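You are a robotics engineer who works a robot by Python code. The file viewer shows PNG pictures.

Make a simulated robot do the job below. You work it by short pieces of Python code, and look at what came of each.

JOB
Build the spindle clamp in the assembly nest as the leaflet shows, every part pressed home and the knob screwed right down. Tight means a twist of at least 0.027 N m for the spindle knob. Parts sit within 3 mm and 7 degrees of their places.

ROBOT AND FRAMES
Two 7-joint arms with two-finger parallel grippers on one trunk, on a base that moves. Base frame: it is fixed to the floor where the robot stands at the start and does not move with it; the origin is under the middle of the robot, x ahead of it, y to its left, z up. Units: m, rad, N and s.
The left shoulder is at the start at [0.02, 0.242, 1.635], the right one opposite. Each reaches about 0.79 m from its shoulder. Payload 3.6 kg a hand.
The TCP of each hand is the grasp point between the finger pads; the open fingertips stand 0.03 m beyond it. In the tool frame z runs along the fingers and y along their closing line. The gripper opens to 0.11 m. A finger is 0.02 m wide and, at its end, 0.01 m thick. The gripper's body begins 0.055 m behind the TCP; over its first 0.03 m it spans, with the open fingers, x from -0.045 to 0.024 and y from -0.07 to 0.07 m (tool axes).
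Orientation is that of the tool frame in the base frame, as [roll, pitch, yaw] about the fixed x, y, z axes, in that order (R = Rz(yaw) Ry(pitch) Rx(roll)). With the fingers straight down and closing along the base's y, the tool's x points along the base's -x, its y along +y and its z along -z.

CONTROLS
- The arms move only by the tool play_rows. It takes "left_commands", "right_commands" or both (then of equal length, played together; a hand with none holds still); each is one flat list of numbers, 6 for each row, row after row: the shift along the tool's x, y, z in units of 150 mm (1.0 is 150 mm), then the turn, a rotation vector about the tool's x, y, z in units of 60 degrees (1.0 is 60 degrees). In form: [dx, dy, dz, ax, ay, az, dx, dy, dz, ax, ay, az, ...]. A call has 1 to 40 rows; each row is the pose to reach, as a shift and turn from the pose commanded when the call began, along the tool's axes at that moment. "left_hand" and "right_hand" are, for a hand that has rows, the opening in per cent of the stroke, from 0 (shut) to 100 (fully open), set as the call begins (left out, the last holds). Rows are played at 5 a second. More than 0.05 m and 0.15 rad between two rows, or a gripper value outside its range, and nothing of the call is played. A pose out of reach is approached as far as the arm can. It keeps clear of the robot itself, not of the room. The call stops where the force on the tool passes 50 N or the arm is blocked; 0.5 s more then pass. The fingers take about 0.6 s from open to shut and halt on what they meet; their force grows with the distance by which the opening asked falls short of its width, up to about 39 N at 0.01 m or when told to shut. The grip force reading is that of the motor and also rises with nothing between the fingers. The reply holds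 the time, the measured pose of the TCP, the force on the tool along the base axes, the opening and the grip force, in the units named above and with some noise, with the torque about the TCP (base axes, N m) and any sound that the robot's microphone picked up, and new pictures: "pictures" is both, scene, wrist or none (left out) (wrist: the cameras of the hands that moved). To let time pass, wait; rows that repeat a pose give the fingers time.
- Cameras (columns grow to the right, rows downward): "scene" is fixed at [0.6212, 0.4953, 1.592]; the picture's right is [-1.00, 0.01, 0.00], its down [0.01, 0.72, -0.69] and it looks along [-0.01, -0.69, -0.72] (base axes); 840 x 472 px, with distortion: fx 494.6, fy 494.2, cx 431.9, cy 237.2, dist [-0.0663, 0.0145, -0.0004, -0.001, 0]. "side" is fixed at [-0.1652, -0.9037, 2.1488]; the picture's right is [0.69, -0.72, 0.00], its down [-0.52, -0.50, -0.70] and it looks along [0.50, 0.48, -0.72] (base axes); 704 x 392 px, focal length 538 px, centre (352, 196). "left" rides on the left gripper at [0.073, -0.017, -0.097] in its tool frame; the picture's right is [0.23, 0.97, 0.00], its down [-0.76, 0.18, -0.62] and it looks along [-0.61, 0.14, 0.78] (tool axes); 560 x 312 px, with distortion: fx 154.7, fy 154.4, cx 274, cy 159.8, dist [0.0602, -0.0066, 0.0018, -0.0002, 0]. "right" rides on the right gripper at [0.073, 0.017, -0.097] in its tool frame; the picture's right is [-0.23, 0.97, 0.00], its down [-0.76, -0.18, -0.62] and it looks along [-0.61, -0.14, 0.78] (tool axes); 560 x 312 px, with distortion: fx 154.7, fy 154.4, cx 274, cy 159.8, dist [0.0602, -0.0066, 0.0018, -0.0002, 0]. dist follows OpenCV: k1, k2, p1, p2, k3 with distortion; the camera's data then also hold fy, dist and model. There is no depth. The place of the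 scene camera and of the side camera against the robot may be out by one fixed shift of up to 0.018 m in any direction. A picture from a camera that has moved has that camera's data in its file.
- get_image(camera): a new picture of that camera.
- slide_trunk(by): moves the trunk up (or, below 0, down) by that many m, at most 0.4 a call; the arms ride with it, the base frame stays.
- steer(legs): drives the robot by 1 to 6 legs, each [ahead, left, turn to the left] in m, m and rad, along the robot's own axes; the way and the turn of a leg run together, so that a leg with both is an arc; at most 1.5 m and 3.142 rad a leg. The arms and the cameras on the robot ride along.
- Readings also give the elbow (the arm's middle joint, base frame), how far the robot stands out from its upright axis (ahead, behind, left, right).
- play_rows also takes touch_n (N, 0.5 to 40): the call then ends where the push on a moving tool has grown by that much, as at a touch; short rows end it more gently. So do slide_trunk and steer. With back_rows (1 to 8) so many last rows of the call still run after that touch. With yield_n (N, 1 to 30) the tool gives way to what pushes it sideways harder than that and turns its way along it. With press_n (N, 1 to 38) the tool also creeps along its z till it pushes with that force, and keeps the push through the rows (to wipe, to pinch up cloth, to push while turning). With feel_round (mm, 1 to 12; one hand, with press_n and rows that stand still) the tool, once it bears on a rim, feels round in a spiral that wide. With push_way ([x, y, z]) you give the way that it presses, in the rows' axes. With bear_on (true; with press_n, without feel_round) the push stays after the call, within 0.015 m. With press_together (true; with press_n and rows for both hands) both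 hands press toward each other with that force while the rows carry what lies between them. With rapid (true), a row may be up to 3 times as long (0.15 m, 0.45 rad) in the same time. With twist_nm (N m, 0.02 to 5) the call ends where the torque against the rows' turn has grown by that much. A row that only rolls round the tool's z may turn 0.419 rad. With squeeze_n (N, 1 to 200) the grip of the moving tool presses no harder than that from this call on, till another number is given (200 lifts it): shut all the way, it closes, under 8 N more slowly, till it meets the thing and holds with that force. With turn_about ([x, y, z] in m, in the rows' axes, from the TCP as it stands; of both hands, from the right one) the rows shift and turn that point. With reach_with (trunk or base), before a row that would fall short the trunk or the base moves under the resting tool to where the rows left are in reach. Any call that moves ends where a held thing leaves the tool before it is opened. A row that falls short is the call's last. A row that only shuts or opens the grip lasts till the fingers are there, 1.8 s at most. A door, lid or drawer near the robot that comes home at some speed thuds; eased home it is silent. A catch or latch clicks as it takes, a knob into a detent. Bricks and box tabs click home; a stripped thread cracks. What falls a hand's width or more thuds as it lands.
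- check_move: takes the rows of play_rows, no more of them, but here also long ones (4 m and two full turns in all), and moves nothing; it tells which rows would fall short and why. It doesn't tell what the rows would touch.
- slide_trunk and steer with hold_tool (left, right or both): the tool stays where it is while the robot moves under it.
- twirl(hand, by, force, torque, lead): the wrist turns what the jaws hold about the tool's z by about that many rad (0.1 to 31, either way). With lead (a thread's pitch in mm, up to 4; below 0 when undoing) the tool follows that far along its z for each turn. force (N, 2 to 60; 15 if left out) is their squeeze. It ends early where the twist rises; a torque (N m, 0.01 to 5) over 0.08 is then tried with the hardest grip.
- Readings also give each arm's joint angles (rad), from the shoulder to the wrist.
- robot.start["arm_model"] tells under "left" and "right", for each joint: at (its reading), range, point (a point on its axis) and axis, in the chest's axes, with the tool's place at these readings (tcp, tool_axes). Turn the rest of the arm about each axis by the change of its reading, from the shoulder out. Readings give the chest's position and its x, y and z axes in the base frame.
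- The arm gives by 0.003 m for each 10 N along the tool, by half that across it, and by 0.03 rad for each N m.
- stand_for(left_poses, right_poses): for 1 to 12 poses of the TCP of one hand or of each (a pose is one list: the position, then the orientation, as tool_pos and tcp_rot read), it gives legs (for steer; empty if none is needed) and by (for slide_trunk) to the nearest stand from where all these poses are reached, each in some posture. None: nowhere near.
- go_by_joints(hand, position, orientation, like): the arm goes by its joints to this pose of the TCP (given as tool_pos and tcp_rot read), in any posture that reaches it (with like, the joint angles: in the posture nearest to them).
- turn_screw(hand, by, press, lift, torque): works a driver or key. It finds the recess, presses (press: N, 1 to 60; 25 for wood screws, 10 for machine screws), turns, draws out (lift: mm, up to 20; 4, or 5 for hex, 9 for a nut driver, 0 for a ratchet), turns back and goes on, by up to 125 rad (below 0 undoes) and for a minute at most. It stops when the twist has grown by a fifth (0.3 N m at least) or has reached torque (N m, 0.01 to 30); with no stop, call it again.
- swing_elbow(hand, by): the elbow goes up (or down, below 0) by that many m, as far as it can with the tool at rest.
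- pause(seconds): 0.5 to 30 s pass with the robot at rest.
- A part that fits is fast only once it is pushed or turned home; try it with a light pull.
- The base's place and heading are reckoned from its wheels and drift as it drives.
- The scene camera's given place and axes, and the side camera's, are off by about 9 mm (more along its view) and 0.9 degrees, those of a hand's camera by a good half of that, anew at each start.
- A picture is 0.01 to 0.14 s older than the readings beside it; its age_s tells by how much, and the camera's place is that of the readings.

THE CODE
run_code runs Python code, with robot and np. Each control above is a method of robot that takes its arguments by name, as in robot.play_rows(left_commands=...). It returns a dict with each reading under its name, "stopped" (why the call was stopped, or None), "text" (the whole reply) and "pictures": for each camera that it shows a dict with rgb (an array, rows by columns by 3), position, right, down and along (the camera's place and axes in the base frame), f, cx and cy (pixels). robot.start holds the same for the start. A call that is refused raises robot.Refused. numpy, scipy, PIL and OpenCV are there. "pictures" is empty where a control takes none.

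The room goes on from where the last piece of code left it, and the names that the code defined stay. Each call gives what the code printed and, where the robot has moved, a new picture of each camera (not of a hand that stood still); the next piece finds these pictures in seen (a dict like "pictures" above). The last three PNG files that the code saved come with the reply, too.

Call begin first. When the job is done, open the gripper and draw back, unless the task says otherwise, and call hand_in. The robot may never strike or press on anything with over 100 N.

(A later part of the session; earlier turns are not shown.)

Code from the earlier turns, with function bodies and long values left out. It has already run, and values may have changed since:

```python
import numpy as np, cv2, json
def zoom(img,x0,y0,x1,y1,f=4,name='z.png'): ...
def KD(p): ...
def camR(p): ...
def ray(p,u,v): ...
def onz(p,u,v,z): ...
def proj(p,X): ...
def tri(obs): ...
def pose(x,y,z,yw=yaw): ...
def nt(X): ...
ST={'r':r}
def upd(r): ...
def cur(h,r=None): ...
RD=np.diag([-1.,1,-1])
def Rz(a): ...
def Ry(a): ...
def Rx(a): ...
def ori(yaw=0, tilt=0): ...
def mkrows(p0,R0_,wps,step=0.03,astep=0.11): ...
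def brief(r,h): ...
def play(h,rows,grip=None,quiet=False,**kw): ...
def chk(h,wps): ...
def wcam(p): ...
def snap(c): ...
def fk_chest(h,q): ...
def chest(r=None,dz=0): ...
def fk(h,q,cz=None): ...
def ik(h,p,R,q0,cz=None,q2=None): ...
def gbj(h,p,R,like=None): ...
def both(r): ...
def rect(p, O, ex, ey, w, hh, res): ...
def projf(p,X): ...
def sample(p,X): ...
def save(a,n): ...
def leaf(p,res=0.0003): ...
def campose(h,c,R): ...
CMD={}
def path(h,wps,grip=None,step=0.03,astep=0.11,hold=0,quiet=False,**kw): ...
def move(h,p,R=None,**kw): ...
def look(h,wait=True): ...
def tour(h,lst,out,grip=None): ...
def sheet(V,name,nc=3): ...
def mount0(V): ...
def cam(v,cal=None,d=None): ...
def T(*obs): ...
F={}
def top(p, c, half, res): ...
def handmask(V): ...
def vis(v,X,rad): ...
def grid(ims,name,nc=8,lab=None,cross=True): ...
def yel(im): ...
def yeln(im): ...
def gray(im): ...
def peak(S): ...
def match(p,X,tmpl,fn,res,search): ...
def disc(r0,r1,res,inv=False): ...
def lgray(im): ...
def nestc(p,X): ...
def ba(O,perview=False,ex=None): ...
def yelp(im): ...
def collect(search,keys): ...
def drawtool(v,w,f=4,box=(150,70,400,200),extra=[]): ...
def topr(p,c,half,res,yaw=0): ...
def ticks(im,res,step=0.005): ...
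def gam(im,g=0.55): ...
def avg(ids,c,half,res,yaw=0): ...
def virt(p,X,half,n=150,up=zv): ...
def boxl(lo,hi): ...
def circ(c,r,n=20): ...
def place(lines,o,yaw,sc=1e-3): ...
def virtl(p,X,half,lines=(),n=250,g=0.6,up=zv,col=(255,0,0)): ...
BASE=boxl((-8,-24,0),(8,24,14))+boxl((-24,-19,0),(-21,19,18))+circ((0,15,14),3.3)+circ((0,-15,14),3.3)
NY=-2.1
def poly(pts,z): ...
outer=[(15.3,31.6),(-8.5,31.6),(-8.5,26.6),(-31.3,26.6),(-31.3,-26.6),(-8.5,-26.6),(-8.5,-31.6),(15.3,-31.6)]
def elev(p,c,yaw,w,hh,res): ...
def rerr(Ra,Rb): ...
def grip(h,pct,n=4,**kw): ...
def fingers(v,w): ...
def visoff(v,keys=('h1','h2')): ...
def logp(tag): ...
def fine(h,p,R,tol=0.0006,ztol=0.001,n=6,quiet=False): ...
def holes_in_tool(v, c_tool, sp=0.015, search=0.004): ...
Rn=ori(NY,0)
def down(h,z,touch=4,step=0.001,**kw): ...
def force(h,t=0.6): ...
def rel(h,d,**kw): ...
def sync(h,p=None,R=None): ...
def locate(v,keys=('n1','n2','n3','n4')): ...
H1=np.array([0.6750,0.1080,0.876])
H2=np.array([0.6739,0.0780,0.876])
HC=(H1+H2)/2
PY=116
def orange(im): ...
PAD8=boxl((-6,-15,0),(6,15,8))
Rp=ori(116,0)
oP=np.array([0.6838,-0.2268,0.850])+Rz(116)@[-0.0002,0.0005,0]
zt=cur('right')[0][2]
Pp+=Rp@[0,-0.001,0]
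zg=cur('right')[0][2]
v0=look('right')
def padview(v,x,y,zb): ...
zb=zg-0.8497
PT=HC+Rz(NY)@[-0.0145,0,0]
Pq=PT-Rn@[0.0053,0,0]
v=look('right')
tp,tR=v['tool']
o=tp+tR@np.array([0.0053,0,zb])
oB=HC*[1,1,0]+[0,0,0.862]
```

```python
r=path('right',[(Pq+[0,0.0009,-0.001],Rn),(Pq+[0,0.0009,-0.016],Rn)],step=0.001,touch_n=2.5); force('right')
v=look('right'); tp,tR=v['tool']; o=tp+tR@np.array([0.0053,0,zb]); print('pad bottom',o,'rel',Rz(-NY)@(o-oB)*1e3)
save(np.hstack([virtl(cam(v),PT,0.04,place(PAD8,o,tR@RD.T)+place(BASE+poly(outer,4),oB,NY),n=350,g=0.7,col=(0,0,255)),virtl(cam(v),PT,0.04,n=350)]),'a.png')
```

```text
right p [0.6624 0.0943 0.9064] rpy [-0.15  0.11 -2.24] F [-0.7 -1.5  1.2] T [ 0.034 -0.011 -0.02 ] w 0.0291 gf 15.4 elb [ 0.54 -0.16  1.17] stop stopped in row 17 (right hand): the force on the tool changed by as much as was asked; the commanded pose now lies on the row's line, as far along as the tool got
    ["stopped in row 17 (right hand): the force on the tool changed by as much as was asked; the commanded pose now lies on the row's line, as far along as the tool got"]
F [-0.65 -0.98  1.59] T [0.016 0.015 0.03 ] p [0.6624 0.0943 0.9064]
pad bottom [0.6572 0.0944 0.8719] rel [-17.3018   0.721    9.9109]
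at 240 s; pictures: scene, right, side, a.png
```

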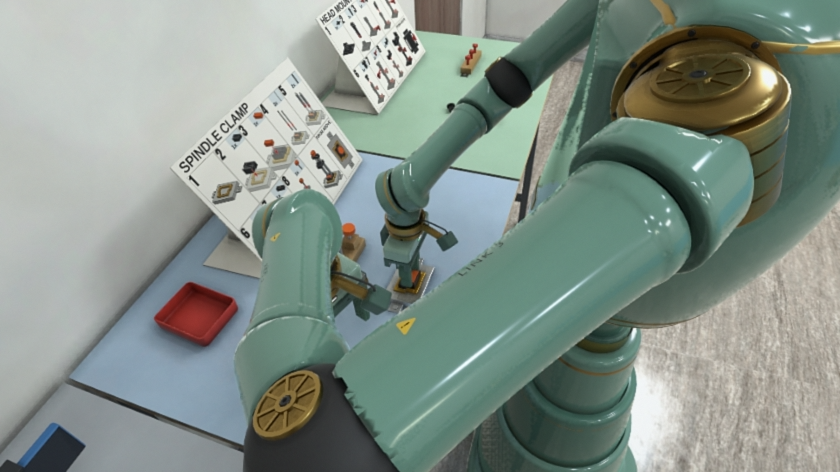

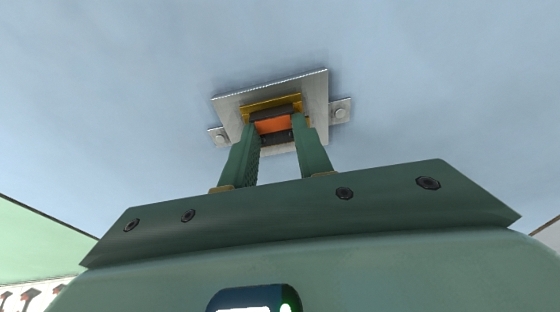

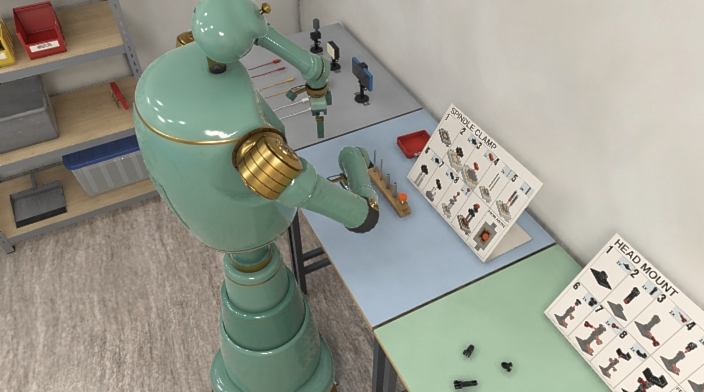

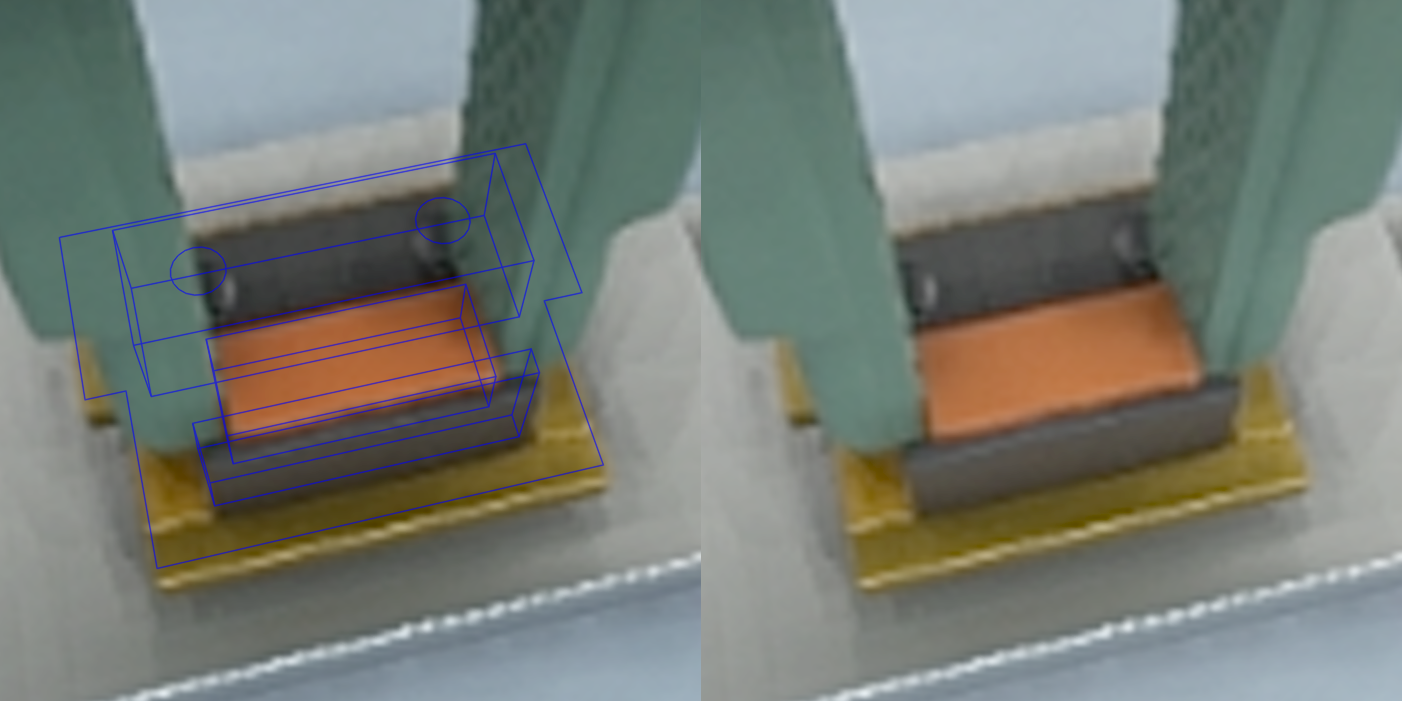

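```python
r=move('right',CMD['right'][0],hold=8,press_n=10); force('right')
v=look('right'); save(virtl(cam(v),PT,0.04,n=350),'a.png')
```

```text
right p [0.6625 0.0942 0.9064] rpy [ 0.03 -0.17 -2.18] F [-0.8 -0.4  8.4] T [ 0.022 -0.004 -0.01 ] w 0.0291 gf 15.2 elb [ 0.54 -0.16  1.17] stop None
F [-0.35 -0.33  8.26] T [0.007 0.012 0.03 ] p [0.6625 0.0942 0.9064]
at 243 s; pictures: scene, side, a.png
```

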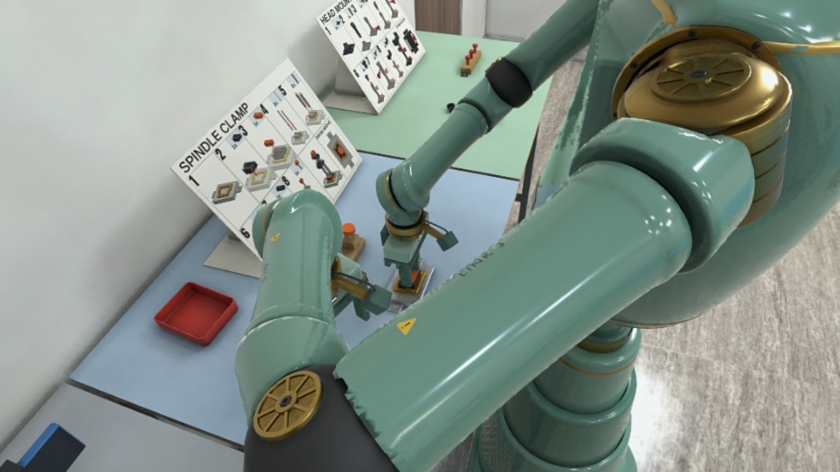

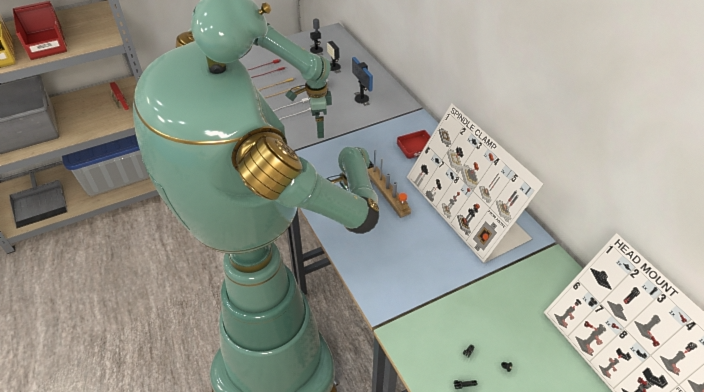

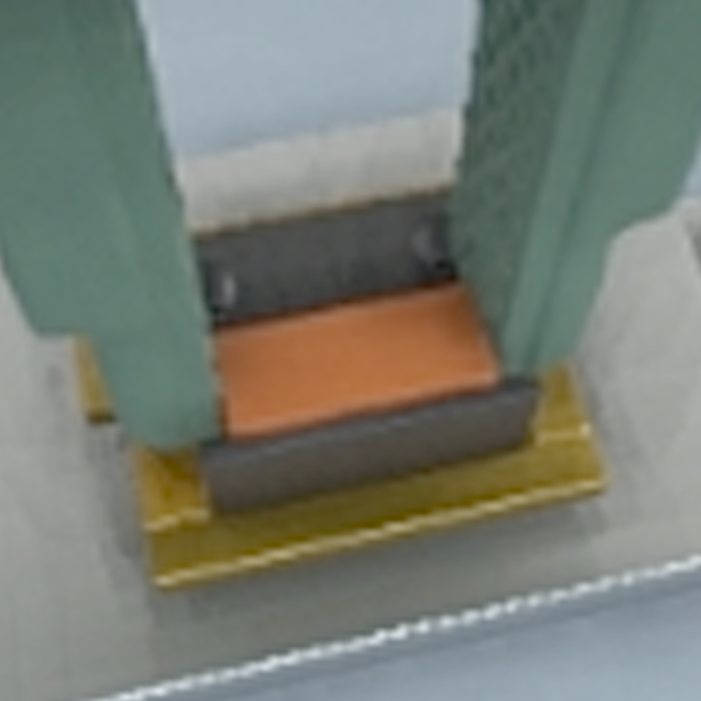

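```python
rel('right',[0,0,0.0025],quiet=True,hold=1); force('right')
grip('right',36,n=4)
rel('right',[0,0,0.03],step=0.01,quiet=True)
sync('right',[0.69,0.093,0.945],Rn)
VB2=[]
tour('right',[([0.69,0.093,0.935],0,0),([0.66,0.10,0.935],88,0),([0.68,-0.02,0.925],0,0)],VB2,grip=100)
oPd=HC*[1,1,0]+Rz(NY)@[-0.0145,0,0.871]
grid([virtl(cam(v),oPd+[0,0,0.005],0.04,place(PAD8,oPd,NY)+place(BASE,oB,NY) if k else [],col=(0,0,255)) for k in (0,1) for v in VB2],'a.png',3,None,False)
```

```text
F [ 0.7  -0.44  3.44] T [ 0.071 -0.062  0.   ] p [0.6623 0.0943 0.9064]
right p [0.6621 0.0948 0.9064] rpy [-0.03 -0.17 -2.36] F [-1.2  0.1  3.9] T [-0.012  0.007  0.   ] w 0.0401 gf 0.1 elb [ 0.54 -0.16  1.17] stop None
   err mm [-0.4  0.5 -2.5]
at 257 s; pictures: scene, right, side, a.png
```

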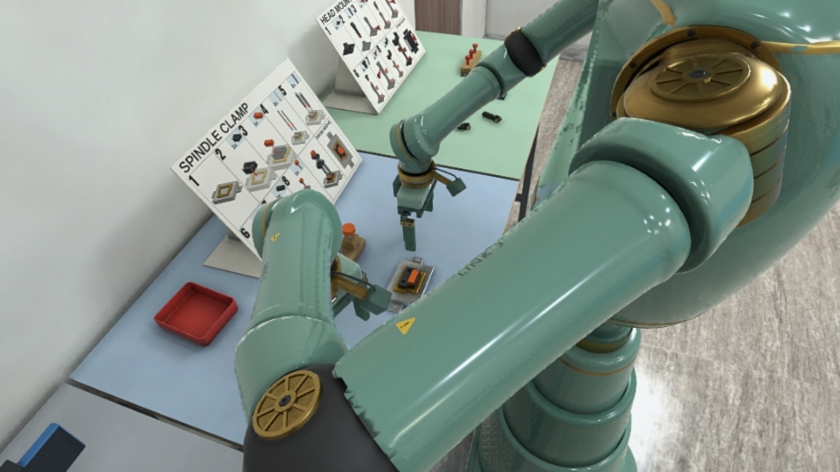

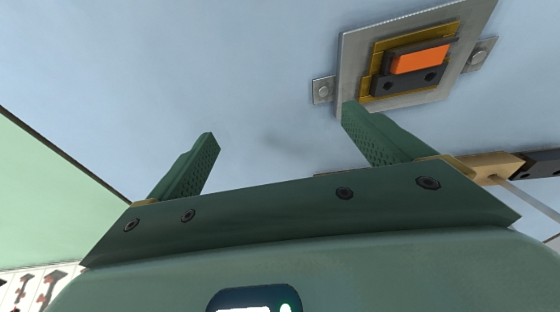

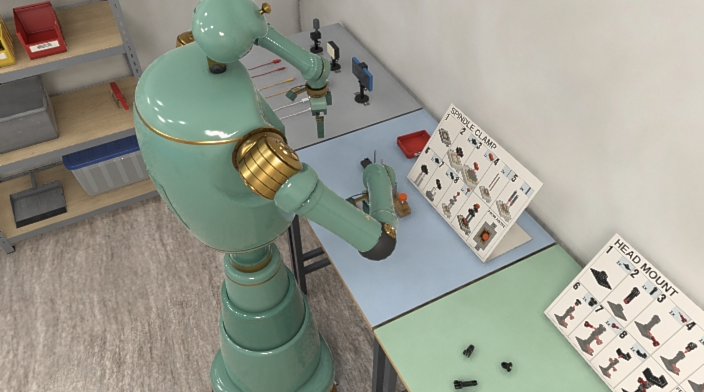

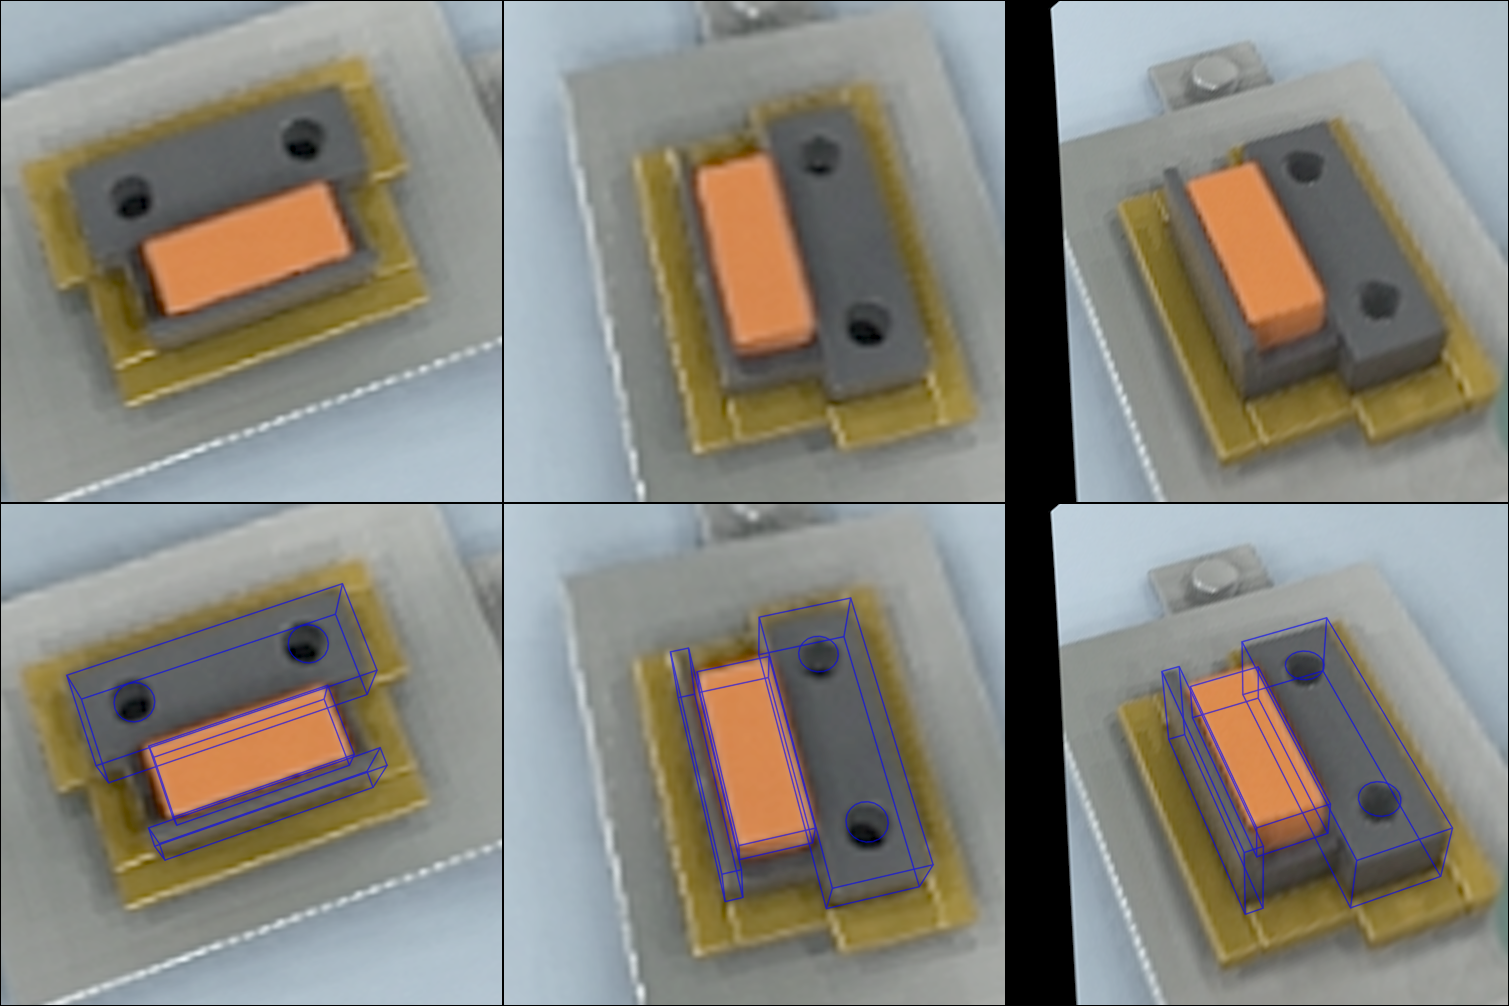

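```python
Pq=HC+Rz(NY)@[-0.0085,0,0]; Pq[2]=0.93
move('right',Pq,Rn,grip=4,hold=3,quiet=True)
Pq[2]=0.914
fine('right',Pq,Rn)
r=down('right',0.904,2.5); force('right')
v=look('right'); save(virtl(cam(v),PT,0.04,n=350),'a.png')
r=move('right',CMD['right'][0],hold=10,press_n=15); force('right')
```

```text
fine right it 0 err [ 0.4  0.2 -0.1] [-0.15  0.06 -0.2 ] cmd off [0. 0. 0.]
right p [0.6659 0.0945 0.9112] rpy [-0.09  0.11 -2.18] F [0.9 0.8 1.2] T [ 0.025 -0.013  0.01 ] w 0.0094 gf 0.0 elb [ 0.54 -0.16  1.17] stop stopped in row 6 (right hand): the force on the tool changed by as much as was asked; the commanded pose now lies on the row's line, as far along as the tool got
    ['heard: snap', "stopped in row 6 (right hand): the force on the tool changed by as much as was asked; the commanded pose now lies on the row's line, as far along as the tool got"]
F [-0.49  0.14  1.52] T [-0.04  0.03  0.04] p [0.666  0.0946 0.9112]
right p [0.6665 0.0942 0.9109] rpy [-0.02  0.17 -2.07] F [-2.  -2.2 13.6] T [-0.068  0.157  0.03 ] w 0.0032 gf 0.0 elb [ 0.54 -0.16  1.17] stop None
F [-2.82 -0.93 14.03] T [-0.056  0.15   0.01 ] p [0.6666 0.0942 0.9109]
at 266 s; pictures: scene, right, side, a.png
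```

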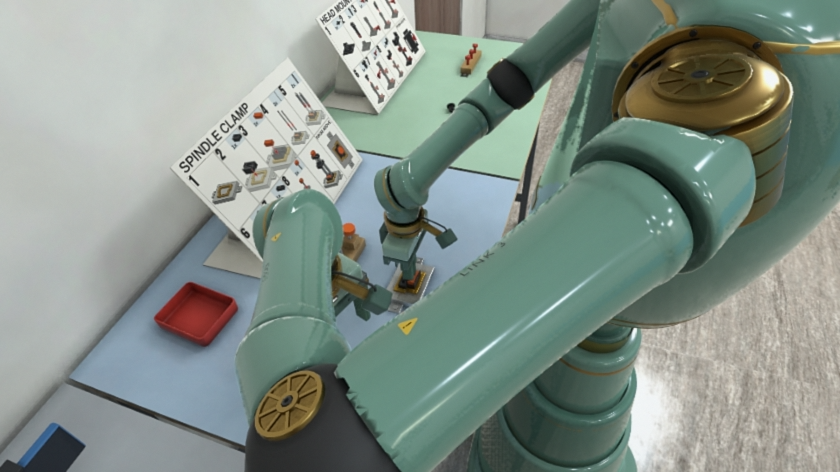

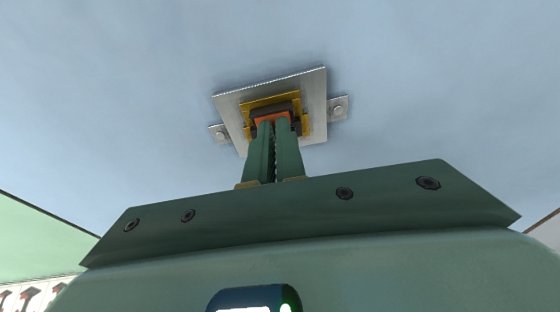

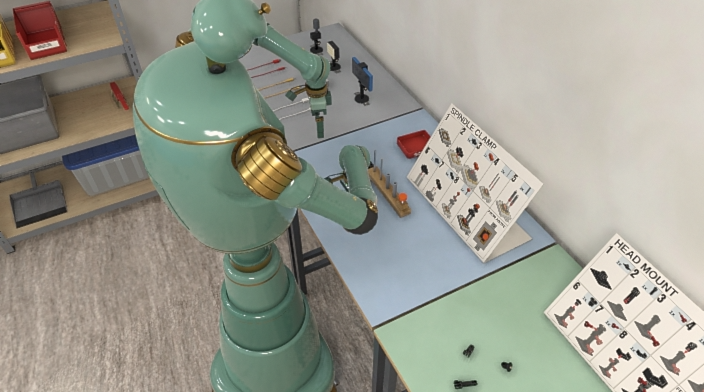

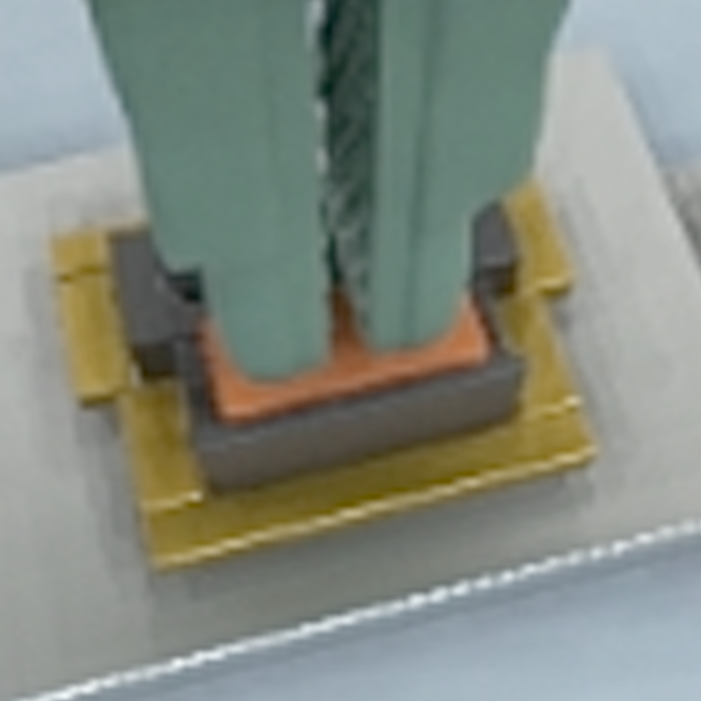

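```python
rel('right',[0,0,0.04],step=0.01,quiet=True)
move('right',[0.66,-0.12,0.98],ori(0),grip=30,quiet=True,squeeze_n=200)
sync('right',[0.66,-0.14,0.98],ori(0))
Rl=ori(-92,0)
ROD=[F['t1']+Rz(-2)@[0,0.090,0],F['t1']+Rz(-2)@[0,0.045,0]]
for x in ROD: x[2]=0.969
move('left',[0.78,0.27,1.04],ori(-60),quiet=True)
sync('left',[0.78,0.27,1.04],ori(-60))
VD=[]
tour('left',[([0.80,0.20,1.02],0,15),([0.78,0.22,1.02],-45,0),([0.819,0.223,1.015],-92,0),([0.819,0.178,1.015],-92,0)],VD,grip=60)
def cyl(c,r,z0,z1,p):
    o=p['position']; d=np.array(c)[:2]-o[:2]; d/=np.linalg.norm(d); s_=np.array([-d[1],d[0],0])*r
    a=np.array([c[0],c[1],z0]);b=np.array([c[0],c[1],z1])
    return [(a+s_,b+s_),(a-s_,b-s_)]+circ(a,r)+circ(b,r)
grid([virtl(cam(v),(ROD[0]+ROD[1])/2-[0,0,0.04],0.07,sum([cyl(x,0.003,0.872,0.969,cam(v)) for x in ROD],[]),n=350,g=0.9) for v in VD],'a.png',2,None,False)
```

```text
at 282 s; pictures: scene, right, left, side, a.png
```

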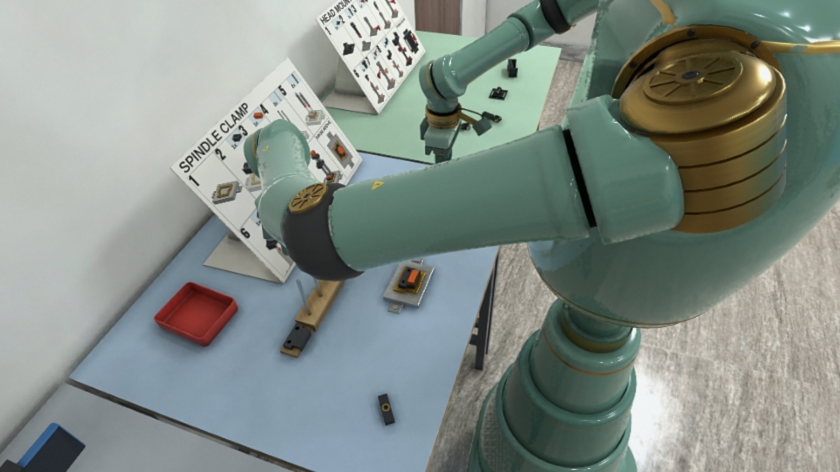

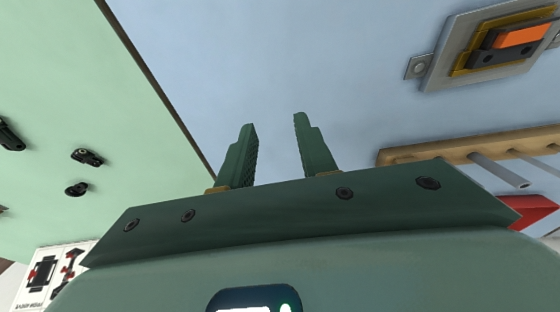

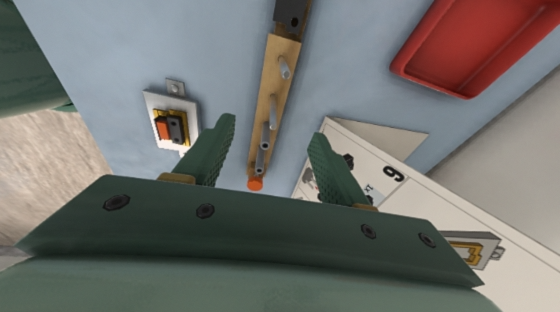

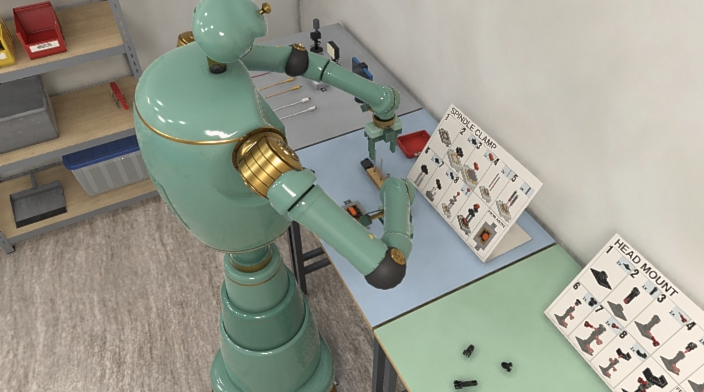

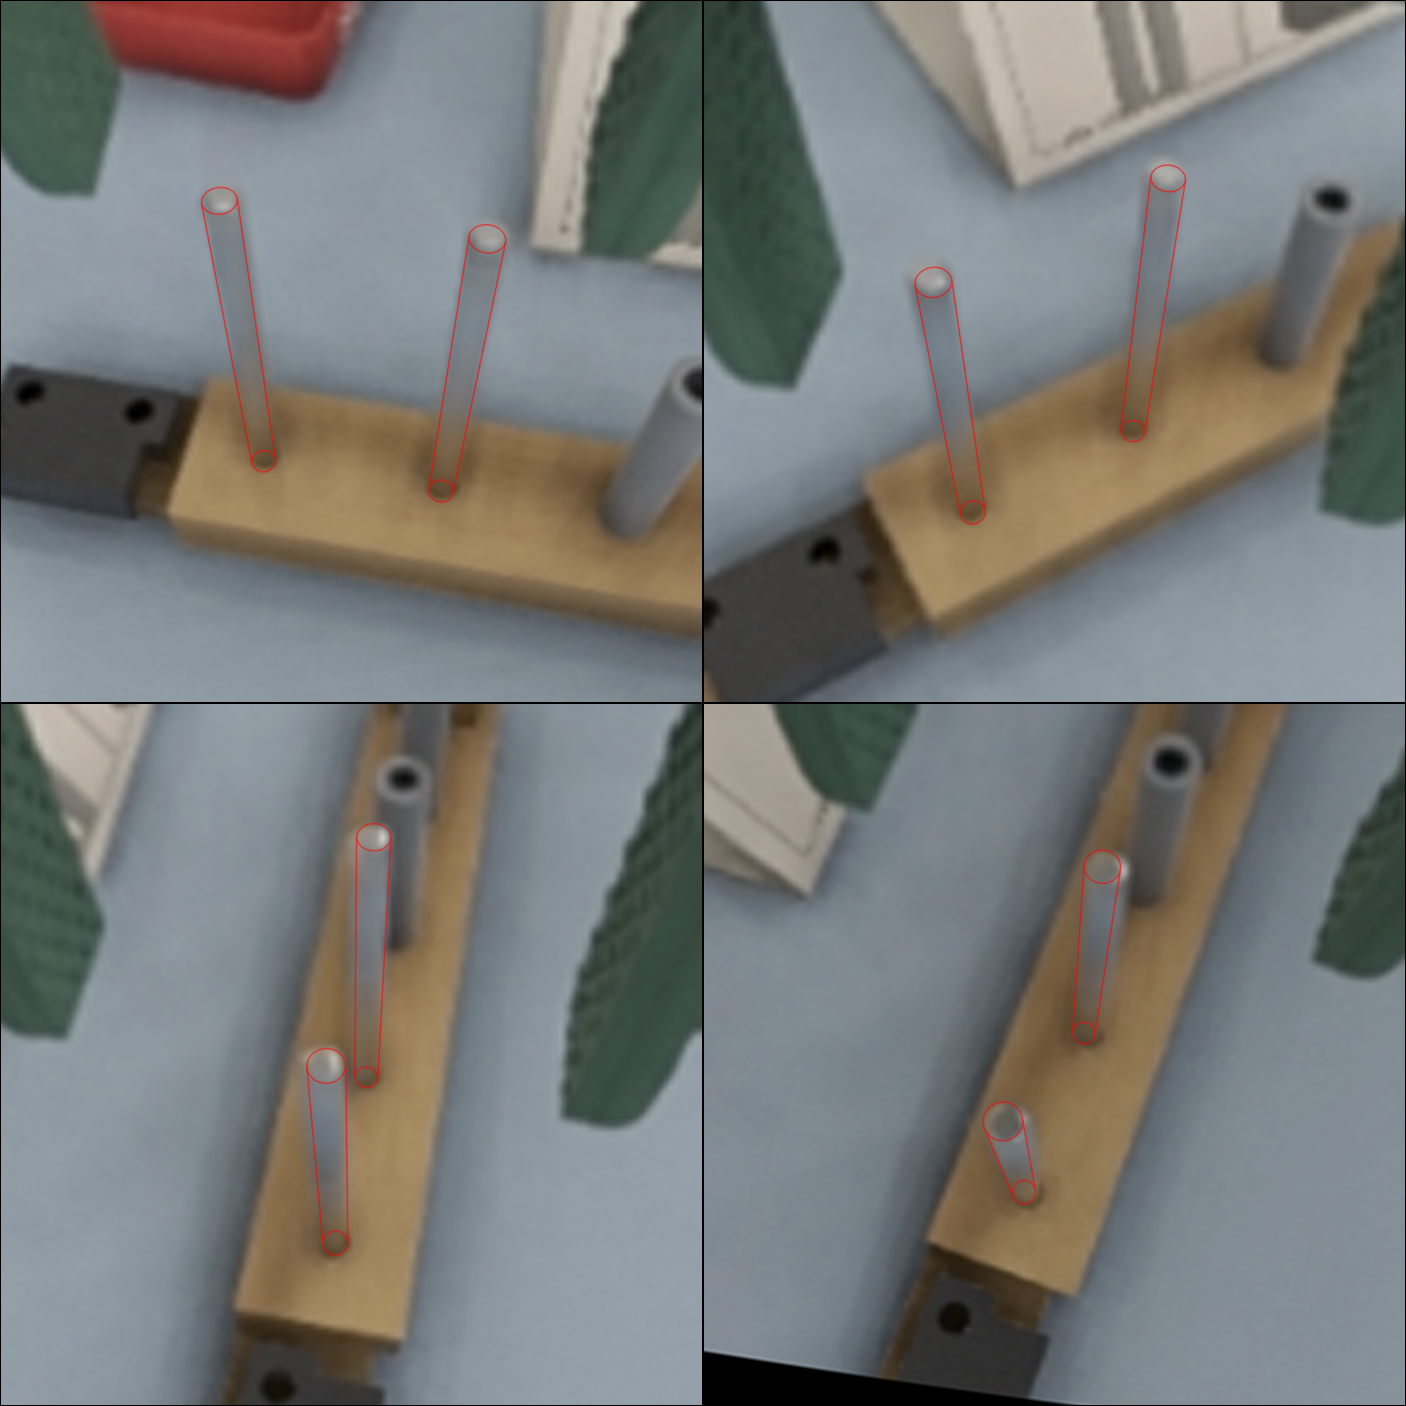

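```python
P=ROD[0].copy(); P[2]=1.015
move('left',P,Rl,grip=25,hold=2,quiet=True)
P[2]=0.962
fine('left',P,Rl)
v=look('left'); w=ST['r']['left_grip_width']; print(w)
save(virtl(cam(v),ROD[0]-[0,0,0.03],0.05,cyl(ROD[0],0.003,0.872,0.969,cam(v))+fingers(v,w),n=400,g=0.9),'a.png')
```

```text
fine left it 2 err [ 0.4  0.3 -0.8] [ 0.28 -0.1   0.15] cmd off [-0.1  0.4  0.2]
0.0278
at 286 s; pictures: scene, left, side, a.png
```

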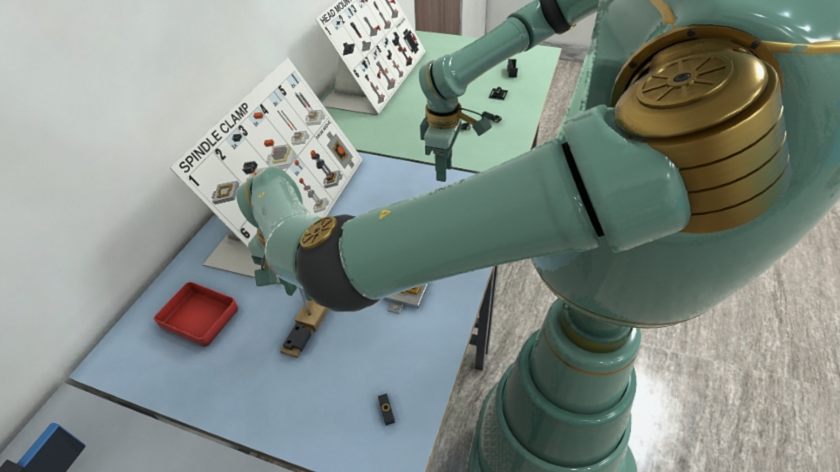

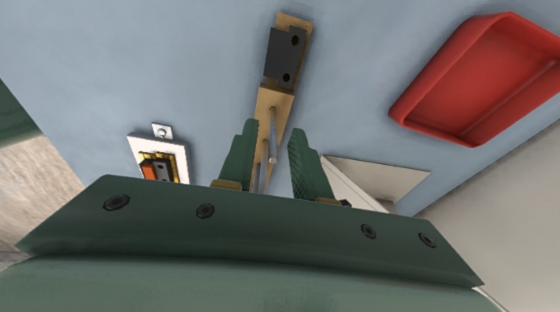

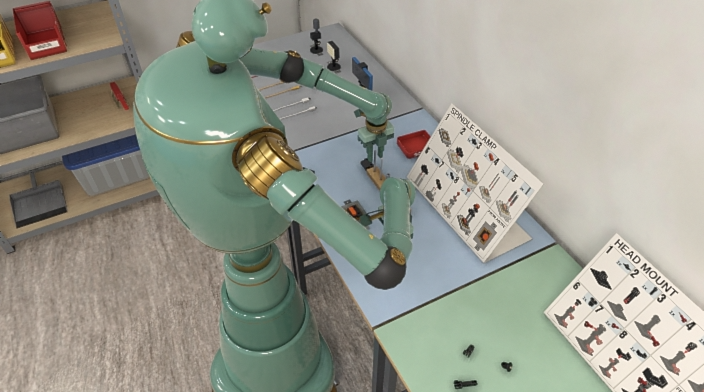

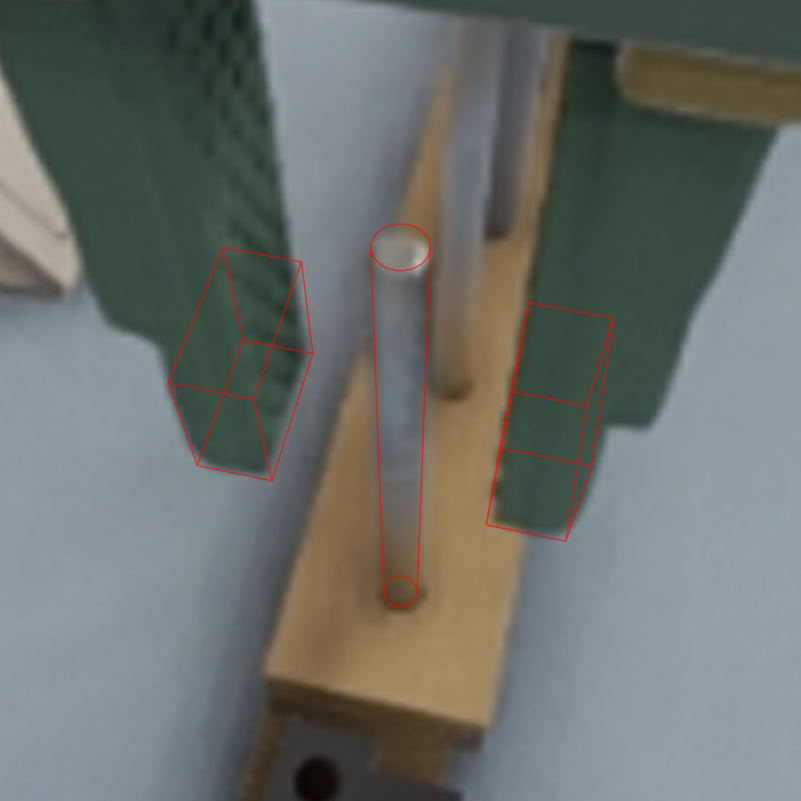

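```python
r=grip('left',0,n=5); force('left'); pg=cur('left')
v0=look('left')
r=rel('left',[0,0,0.04],step=0.003,touch_n=12); force('left')
v=look('left')
def rodview(v,x=0,y=0,z0=-0.008,z1=0.107,r=0.003,half=0.05):
    tp,tR=v['tool']; p=cam(v); a=tp+tR@[x,y,z0]; b=tp+tR@[x,y,z1]
    o=p['position']; d=np.cross(b-a,a-o); d*=r/np.linalg.norm(d)
    return virtl(p,tp+tR@[x,y,0.05],half,[(a+d,b+d),(a-d,b-d)]+circ(a,r)+circ(b,r),n=350,g=0.9)
save(np.hstack([rodview(v0),rodview(v)]),'a.png')
```

```text
left p [0.8196 0.2237 0.9609] rpy [ -0.09   0.34 -91.79] F [-1.  -0.   0.4] T [0.054 0.1   0.   ] w 0.0056 gf 40.0 elb [0.61 0.39 1.26] stop None
   err mm [ 0.7  0.2 -1.3]
F [-0.95  0.21  0.33] T [ 0.014  0.057 -0.01 ] p [0.8196 0.2237 0.9609]
left p [0.8196 0.2237 1.002 ] rpy [  0.15   0.17 -91.79] F [-0.2 -0.9  0.6] T [0.   0.   0.01] w 0.0055 gf 38.6 elb [0.62 0.41 1.28] stop None
   err mm [ 0.7  0.1 -0.2]
F [-0.03 -0.05 -0.12] T [ 0.036 -0.052 -0.01 ] p [0.8196 0.2237 1.0019]
at 293 s; pictures: scene, left, side, a.png
```

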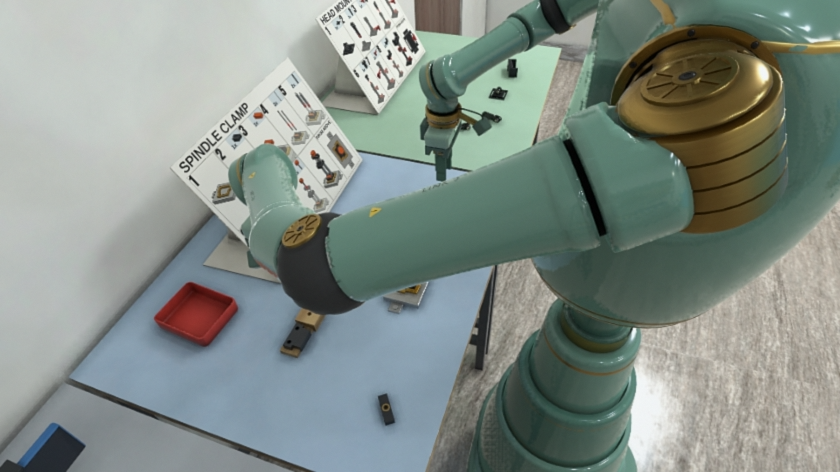

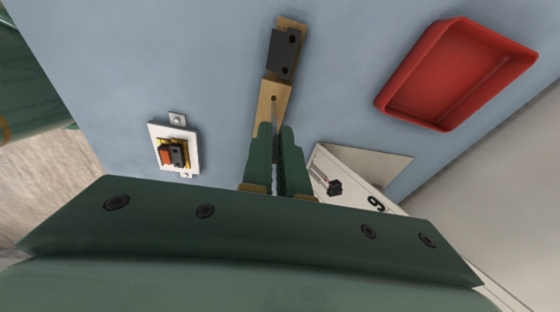

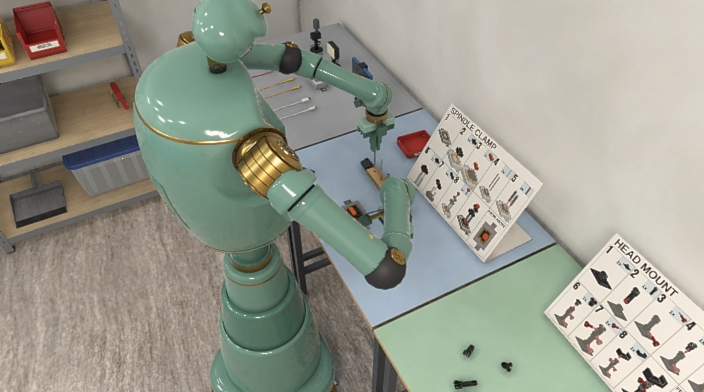

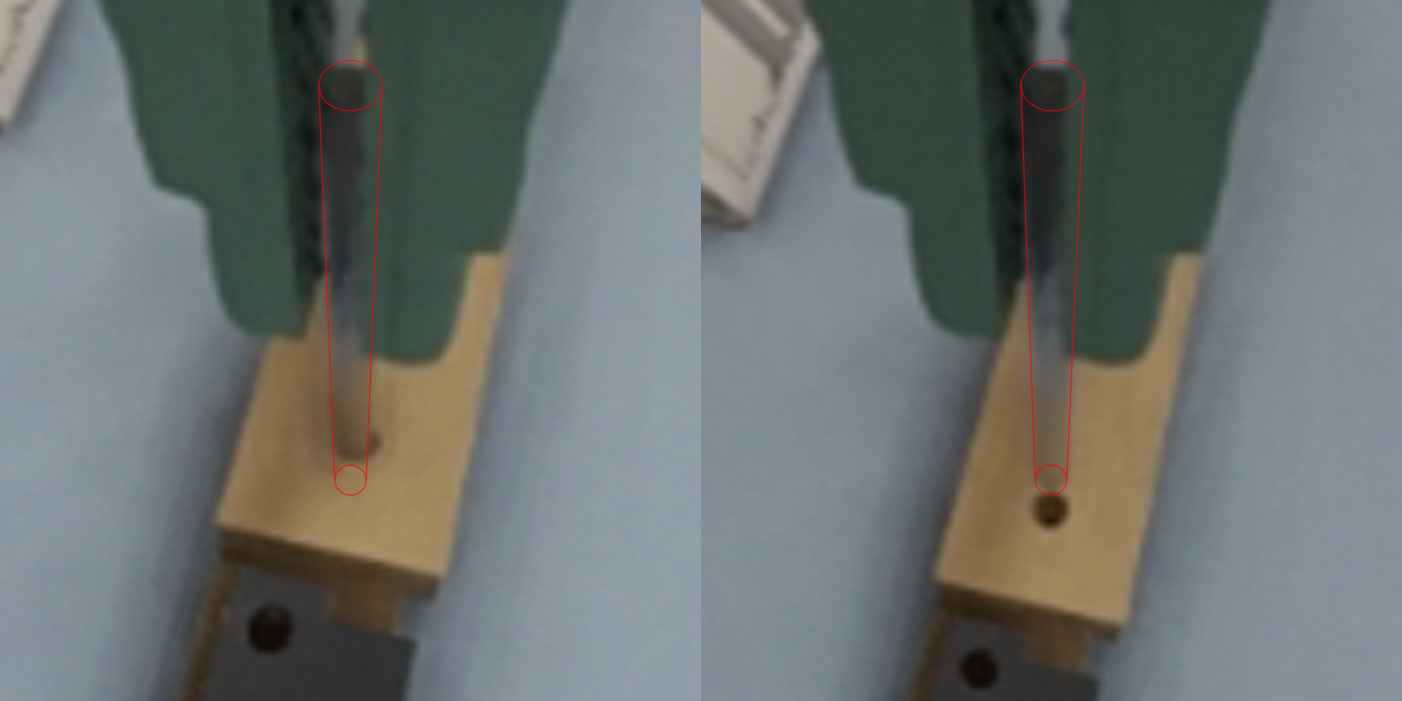

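```python
path('left',[(np.array([0.80,0.223,1.02]),Rl),(np.array([0.72,0.2,1.02]),Rl),(np.array([H2[0],H2[1],1.015]),Rl)],quiet=True)
fine('left',[H2[0],H2[1],0.997],Rl)
OBS=(np.array([0.65,-0.10,0.925]),ori(0))
move('right',OBS[0],OBS[1],grip=5)
def two(X,half=0.025,lines=lambda p:[],n=350,g=0.7,name='a.png',hands=('left','right')):
    vs=[look(h) for h in hands]
    save(np.hstack([virtl(cam(v),X,half,lines(cam(v)),n=n,g=g) for v in vs]),name); return vs
def rodlines(p,z1=0.107,r=0.003,x=0,y=0):
    tp,tR=cur('left'); a=tp+tR@[x,y,0.03]; b=tp+tR@[x,y,z1]; d=np.cross(b-a,a-p['position']); d*=r/np.linalg.norm(d)
    return [(a+d,b+d),(a-d,b-d)]+circ(b,r)+circ(H1,0.0033)+circ(H2,0.0033)
vs=two(H2+[0,0,0.01],0.03,rodlines)
```

```text
fine left it 1 err [-0.2  0.1  0. ] [-0.06 -0.2   0.15] cmd off [ 0.3 -0.2 -0.2]
right p [ 0.6511 -0.099   0.924 ] rpy [-0.15  0.17 -0.06] F [-0.8 -0.2  0. ] T [0.007 0.012 0.02 ] w 0.0065 gf 0.0 elb [ 0.49 -0.32  1.2 ] stop None
   err mm [ 1.1  1.  -1. ]
at 299 s; pictures: scene, right, left, side, a.png
```

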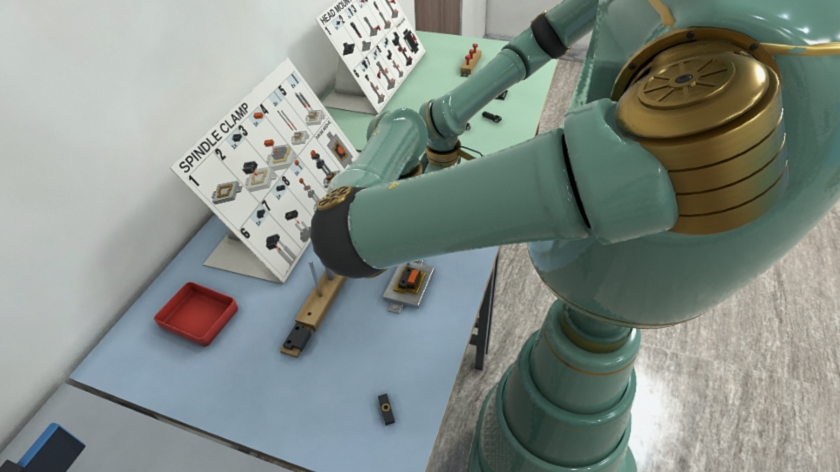

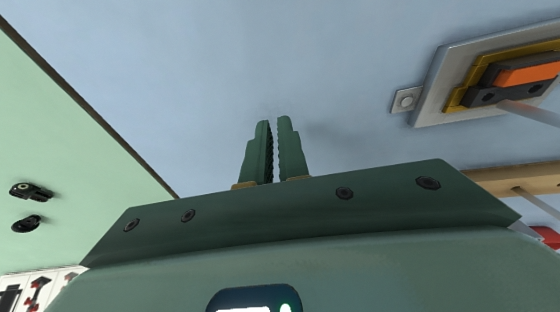

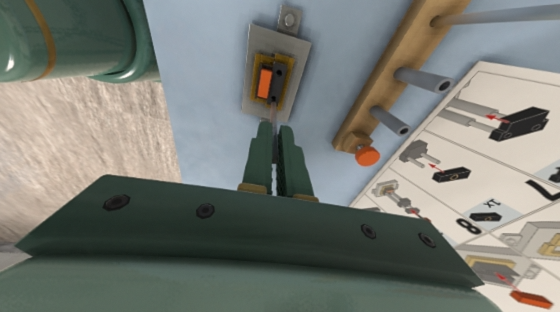

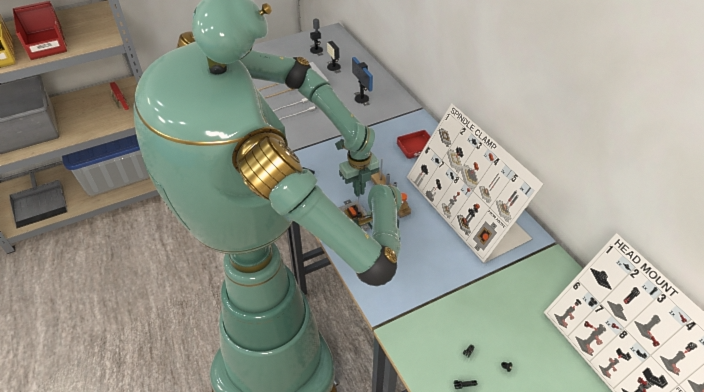

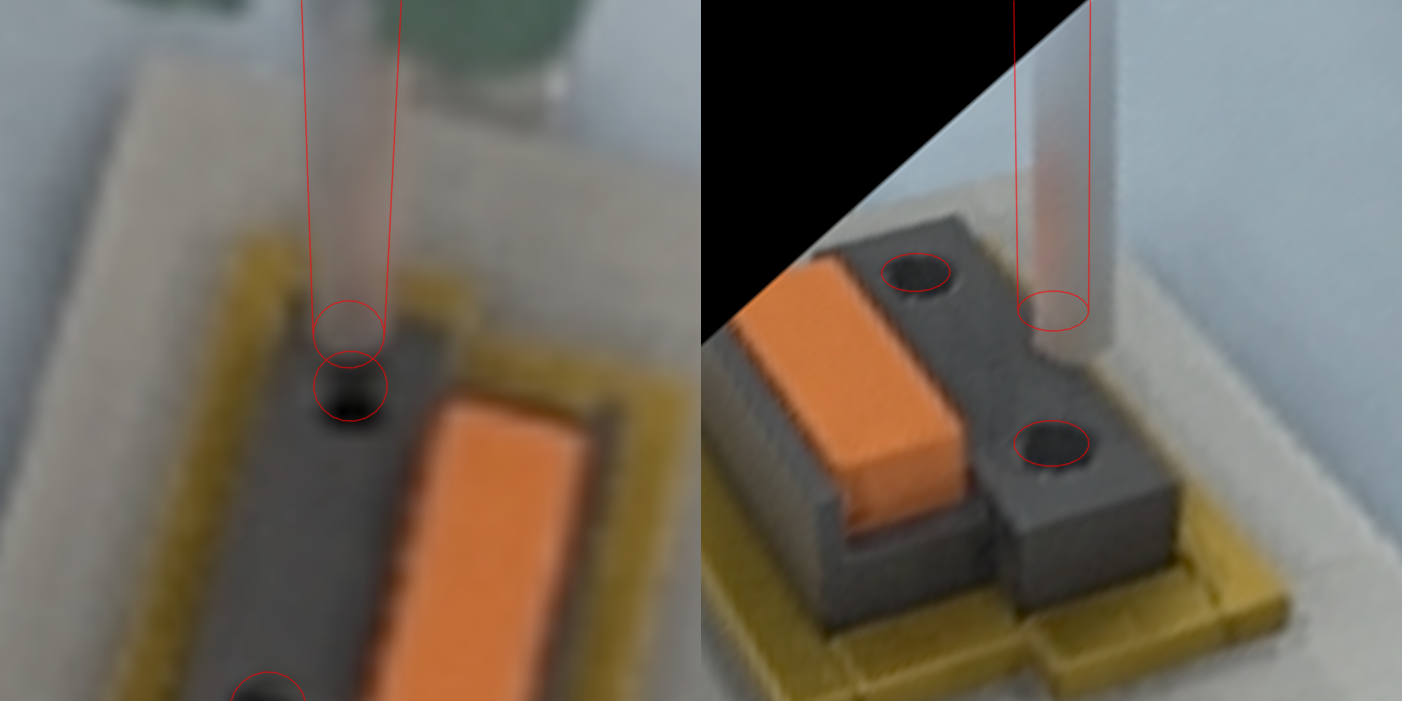

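```python
Ro=Rx(33)@RD
OBS=(campose('right',[0.575,-0.075,1.005],Ro),Ro); print(OBS[0])
move('right',OBS[0]+[0,-0.02,0.02],OBS[1],quiet=True); move('right',OBS[0],OBS[1])
def elevview(v,c,w=0.015,hh=0.055,res=0.00015,lines=(),g=0.9):
    p=cam(v); d=np.array(c)-p['position']; yw=np.degrees(np.arctan2(d[1],d[0]))
    im=np.clip(gam(elev(p,c,yw,w,hh,res),g),0,255).astype(np.uint8).copy(); H_,W_=im.shape[:2]
    for k in range(-20,21):
        y=int(H_//2+k*0.01/res)
        for m in (-0.006,-0.003,0,0.003,0.006): cv2.circle(im,(int(round(W_//2+m/res)),y),1,(255,0,0),-1)
    return im,Rz(yw)@[0,-1,0]
ims=[]
for yw in (-92,-40):
    fine('left',[H2[0],H2[1],0.997],ori(yw))
    v=look('right'); tp=cur('left')[0]
    im,rv_=elevview(v,[H2[0],H2[1],0.925]); ims.append(im); print(rv_,rerr(cur('left')[1],ori(yw)))
save(np.hstack(ims),'a.png')
```

```text
[ 0.648  -0.0364  0.9144]
right p [ 0.6481 -0.0364  0.9142] rpy [33.04  0.   -0.06] F [-0.3 -0.2 -0.3] T [ 0.01   0.003 -0.03 ] w 0.0065 gf 0.1 elb [ 0.45 -0.32  1.18] stop None
   err mm [ 0.1  0.  -0.2]
fine left it 5 err [-0.5 -0.2 -0.6] [-0.06 -0.2   0.15] cmd off [ 0.2 -0.5  0.2]
[ 0.8645 -0.5026  0.    ] [-0.0642 -0.2038  0.1479]
fine left it 5 err [-0.1  0.6 -0.8] [0.08 0.15 0.12] cmd off [-0.5  0.7  0.3]
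[ 0.8645 -0.5026  0.    ] [0.0843 0.1536 0.1152]
at 312 s; pictures: scene, right, left, side, a.png
```

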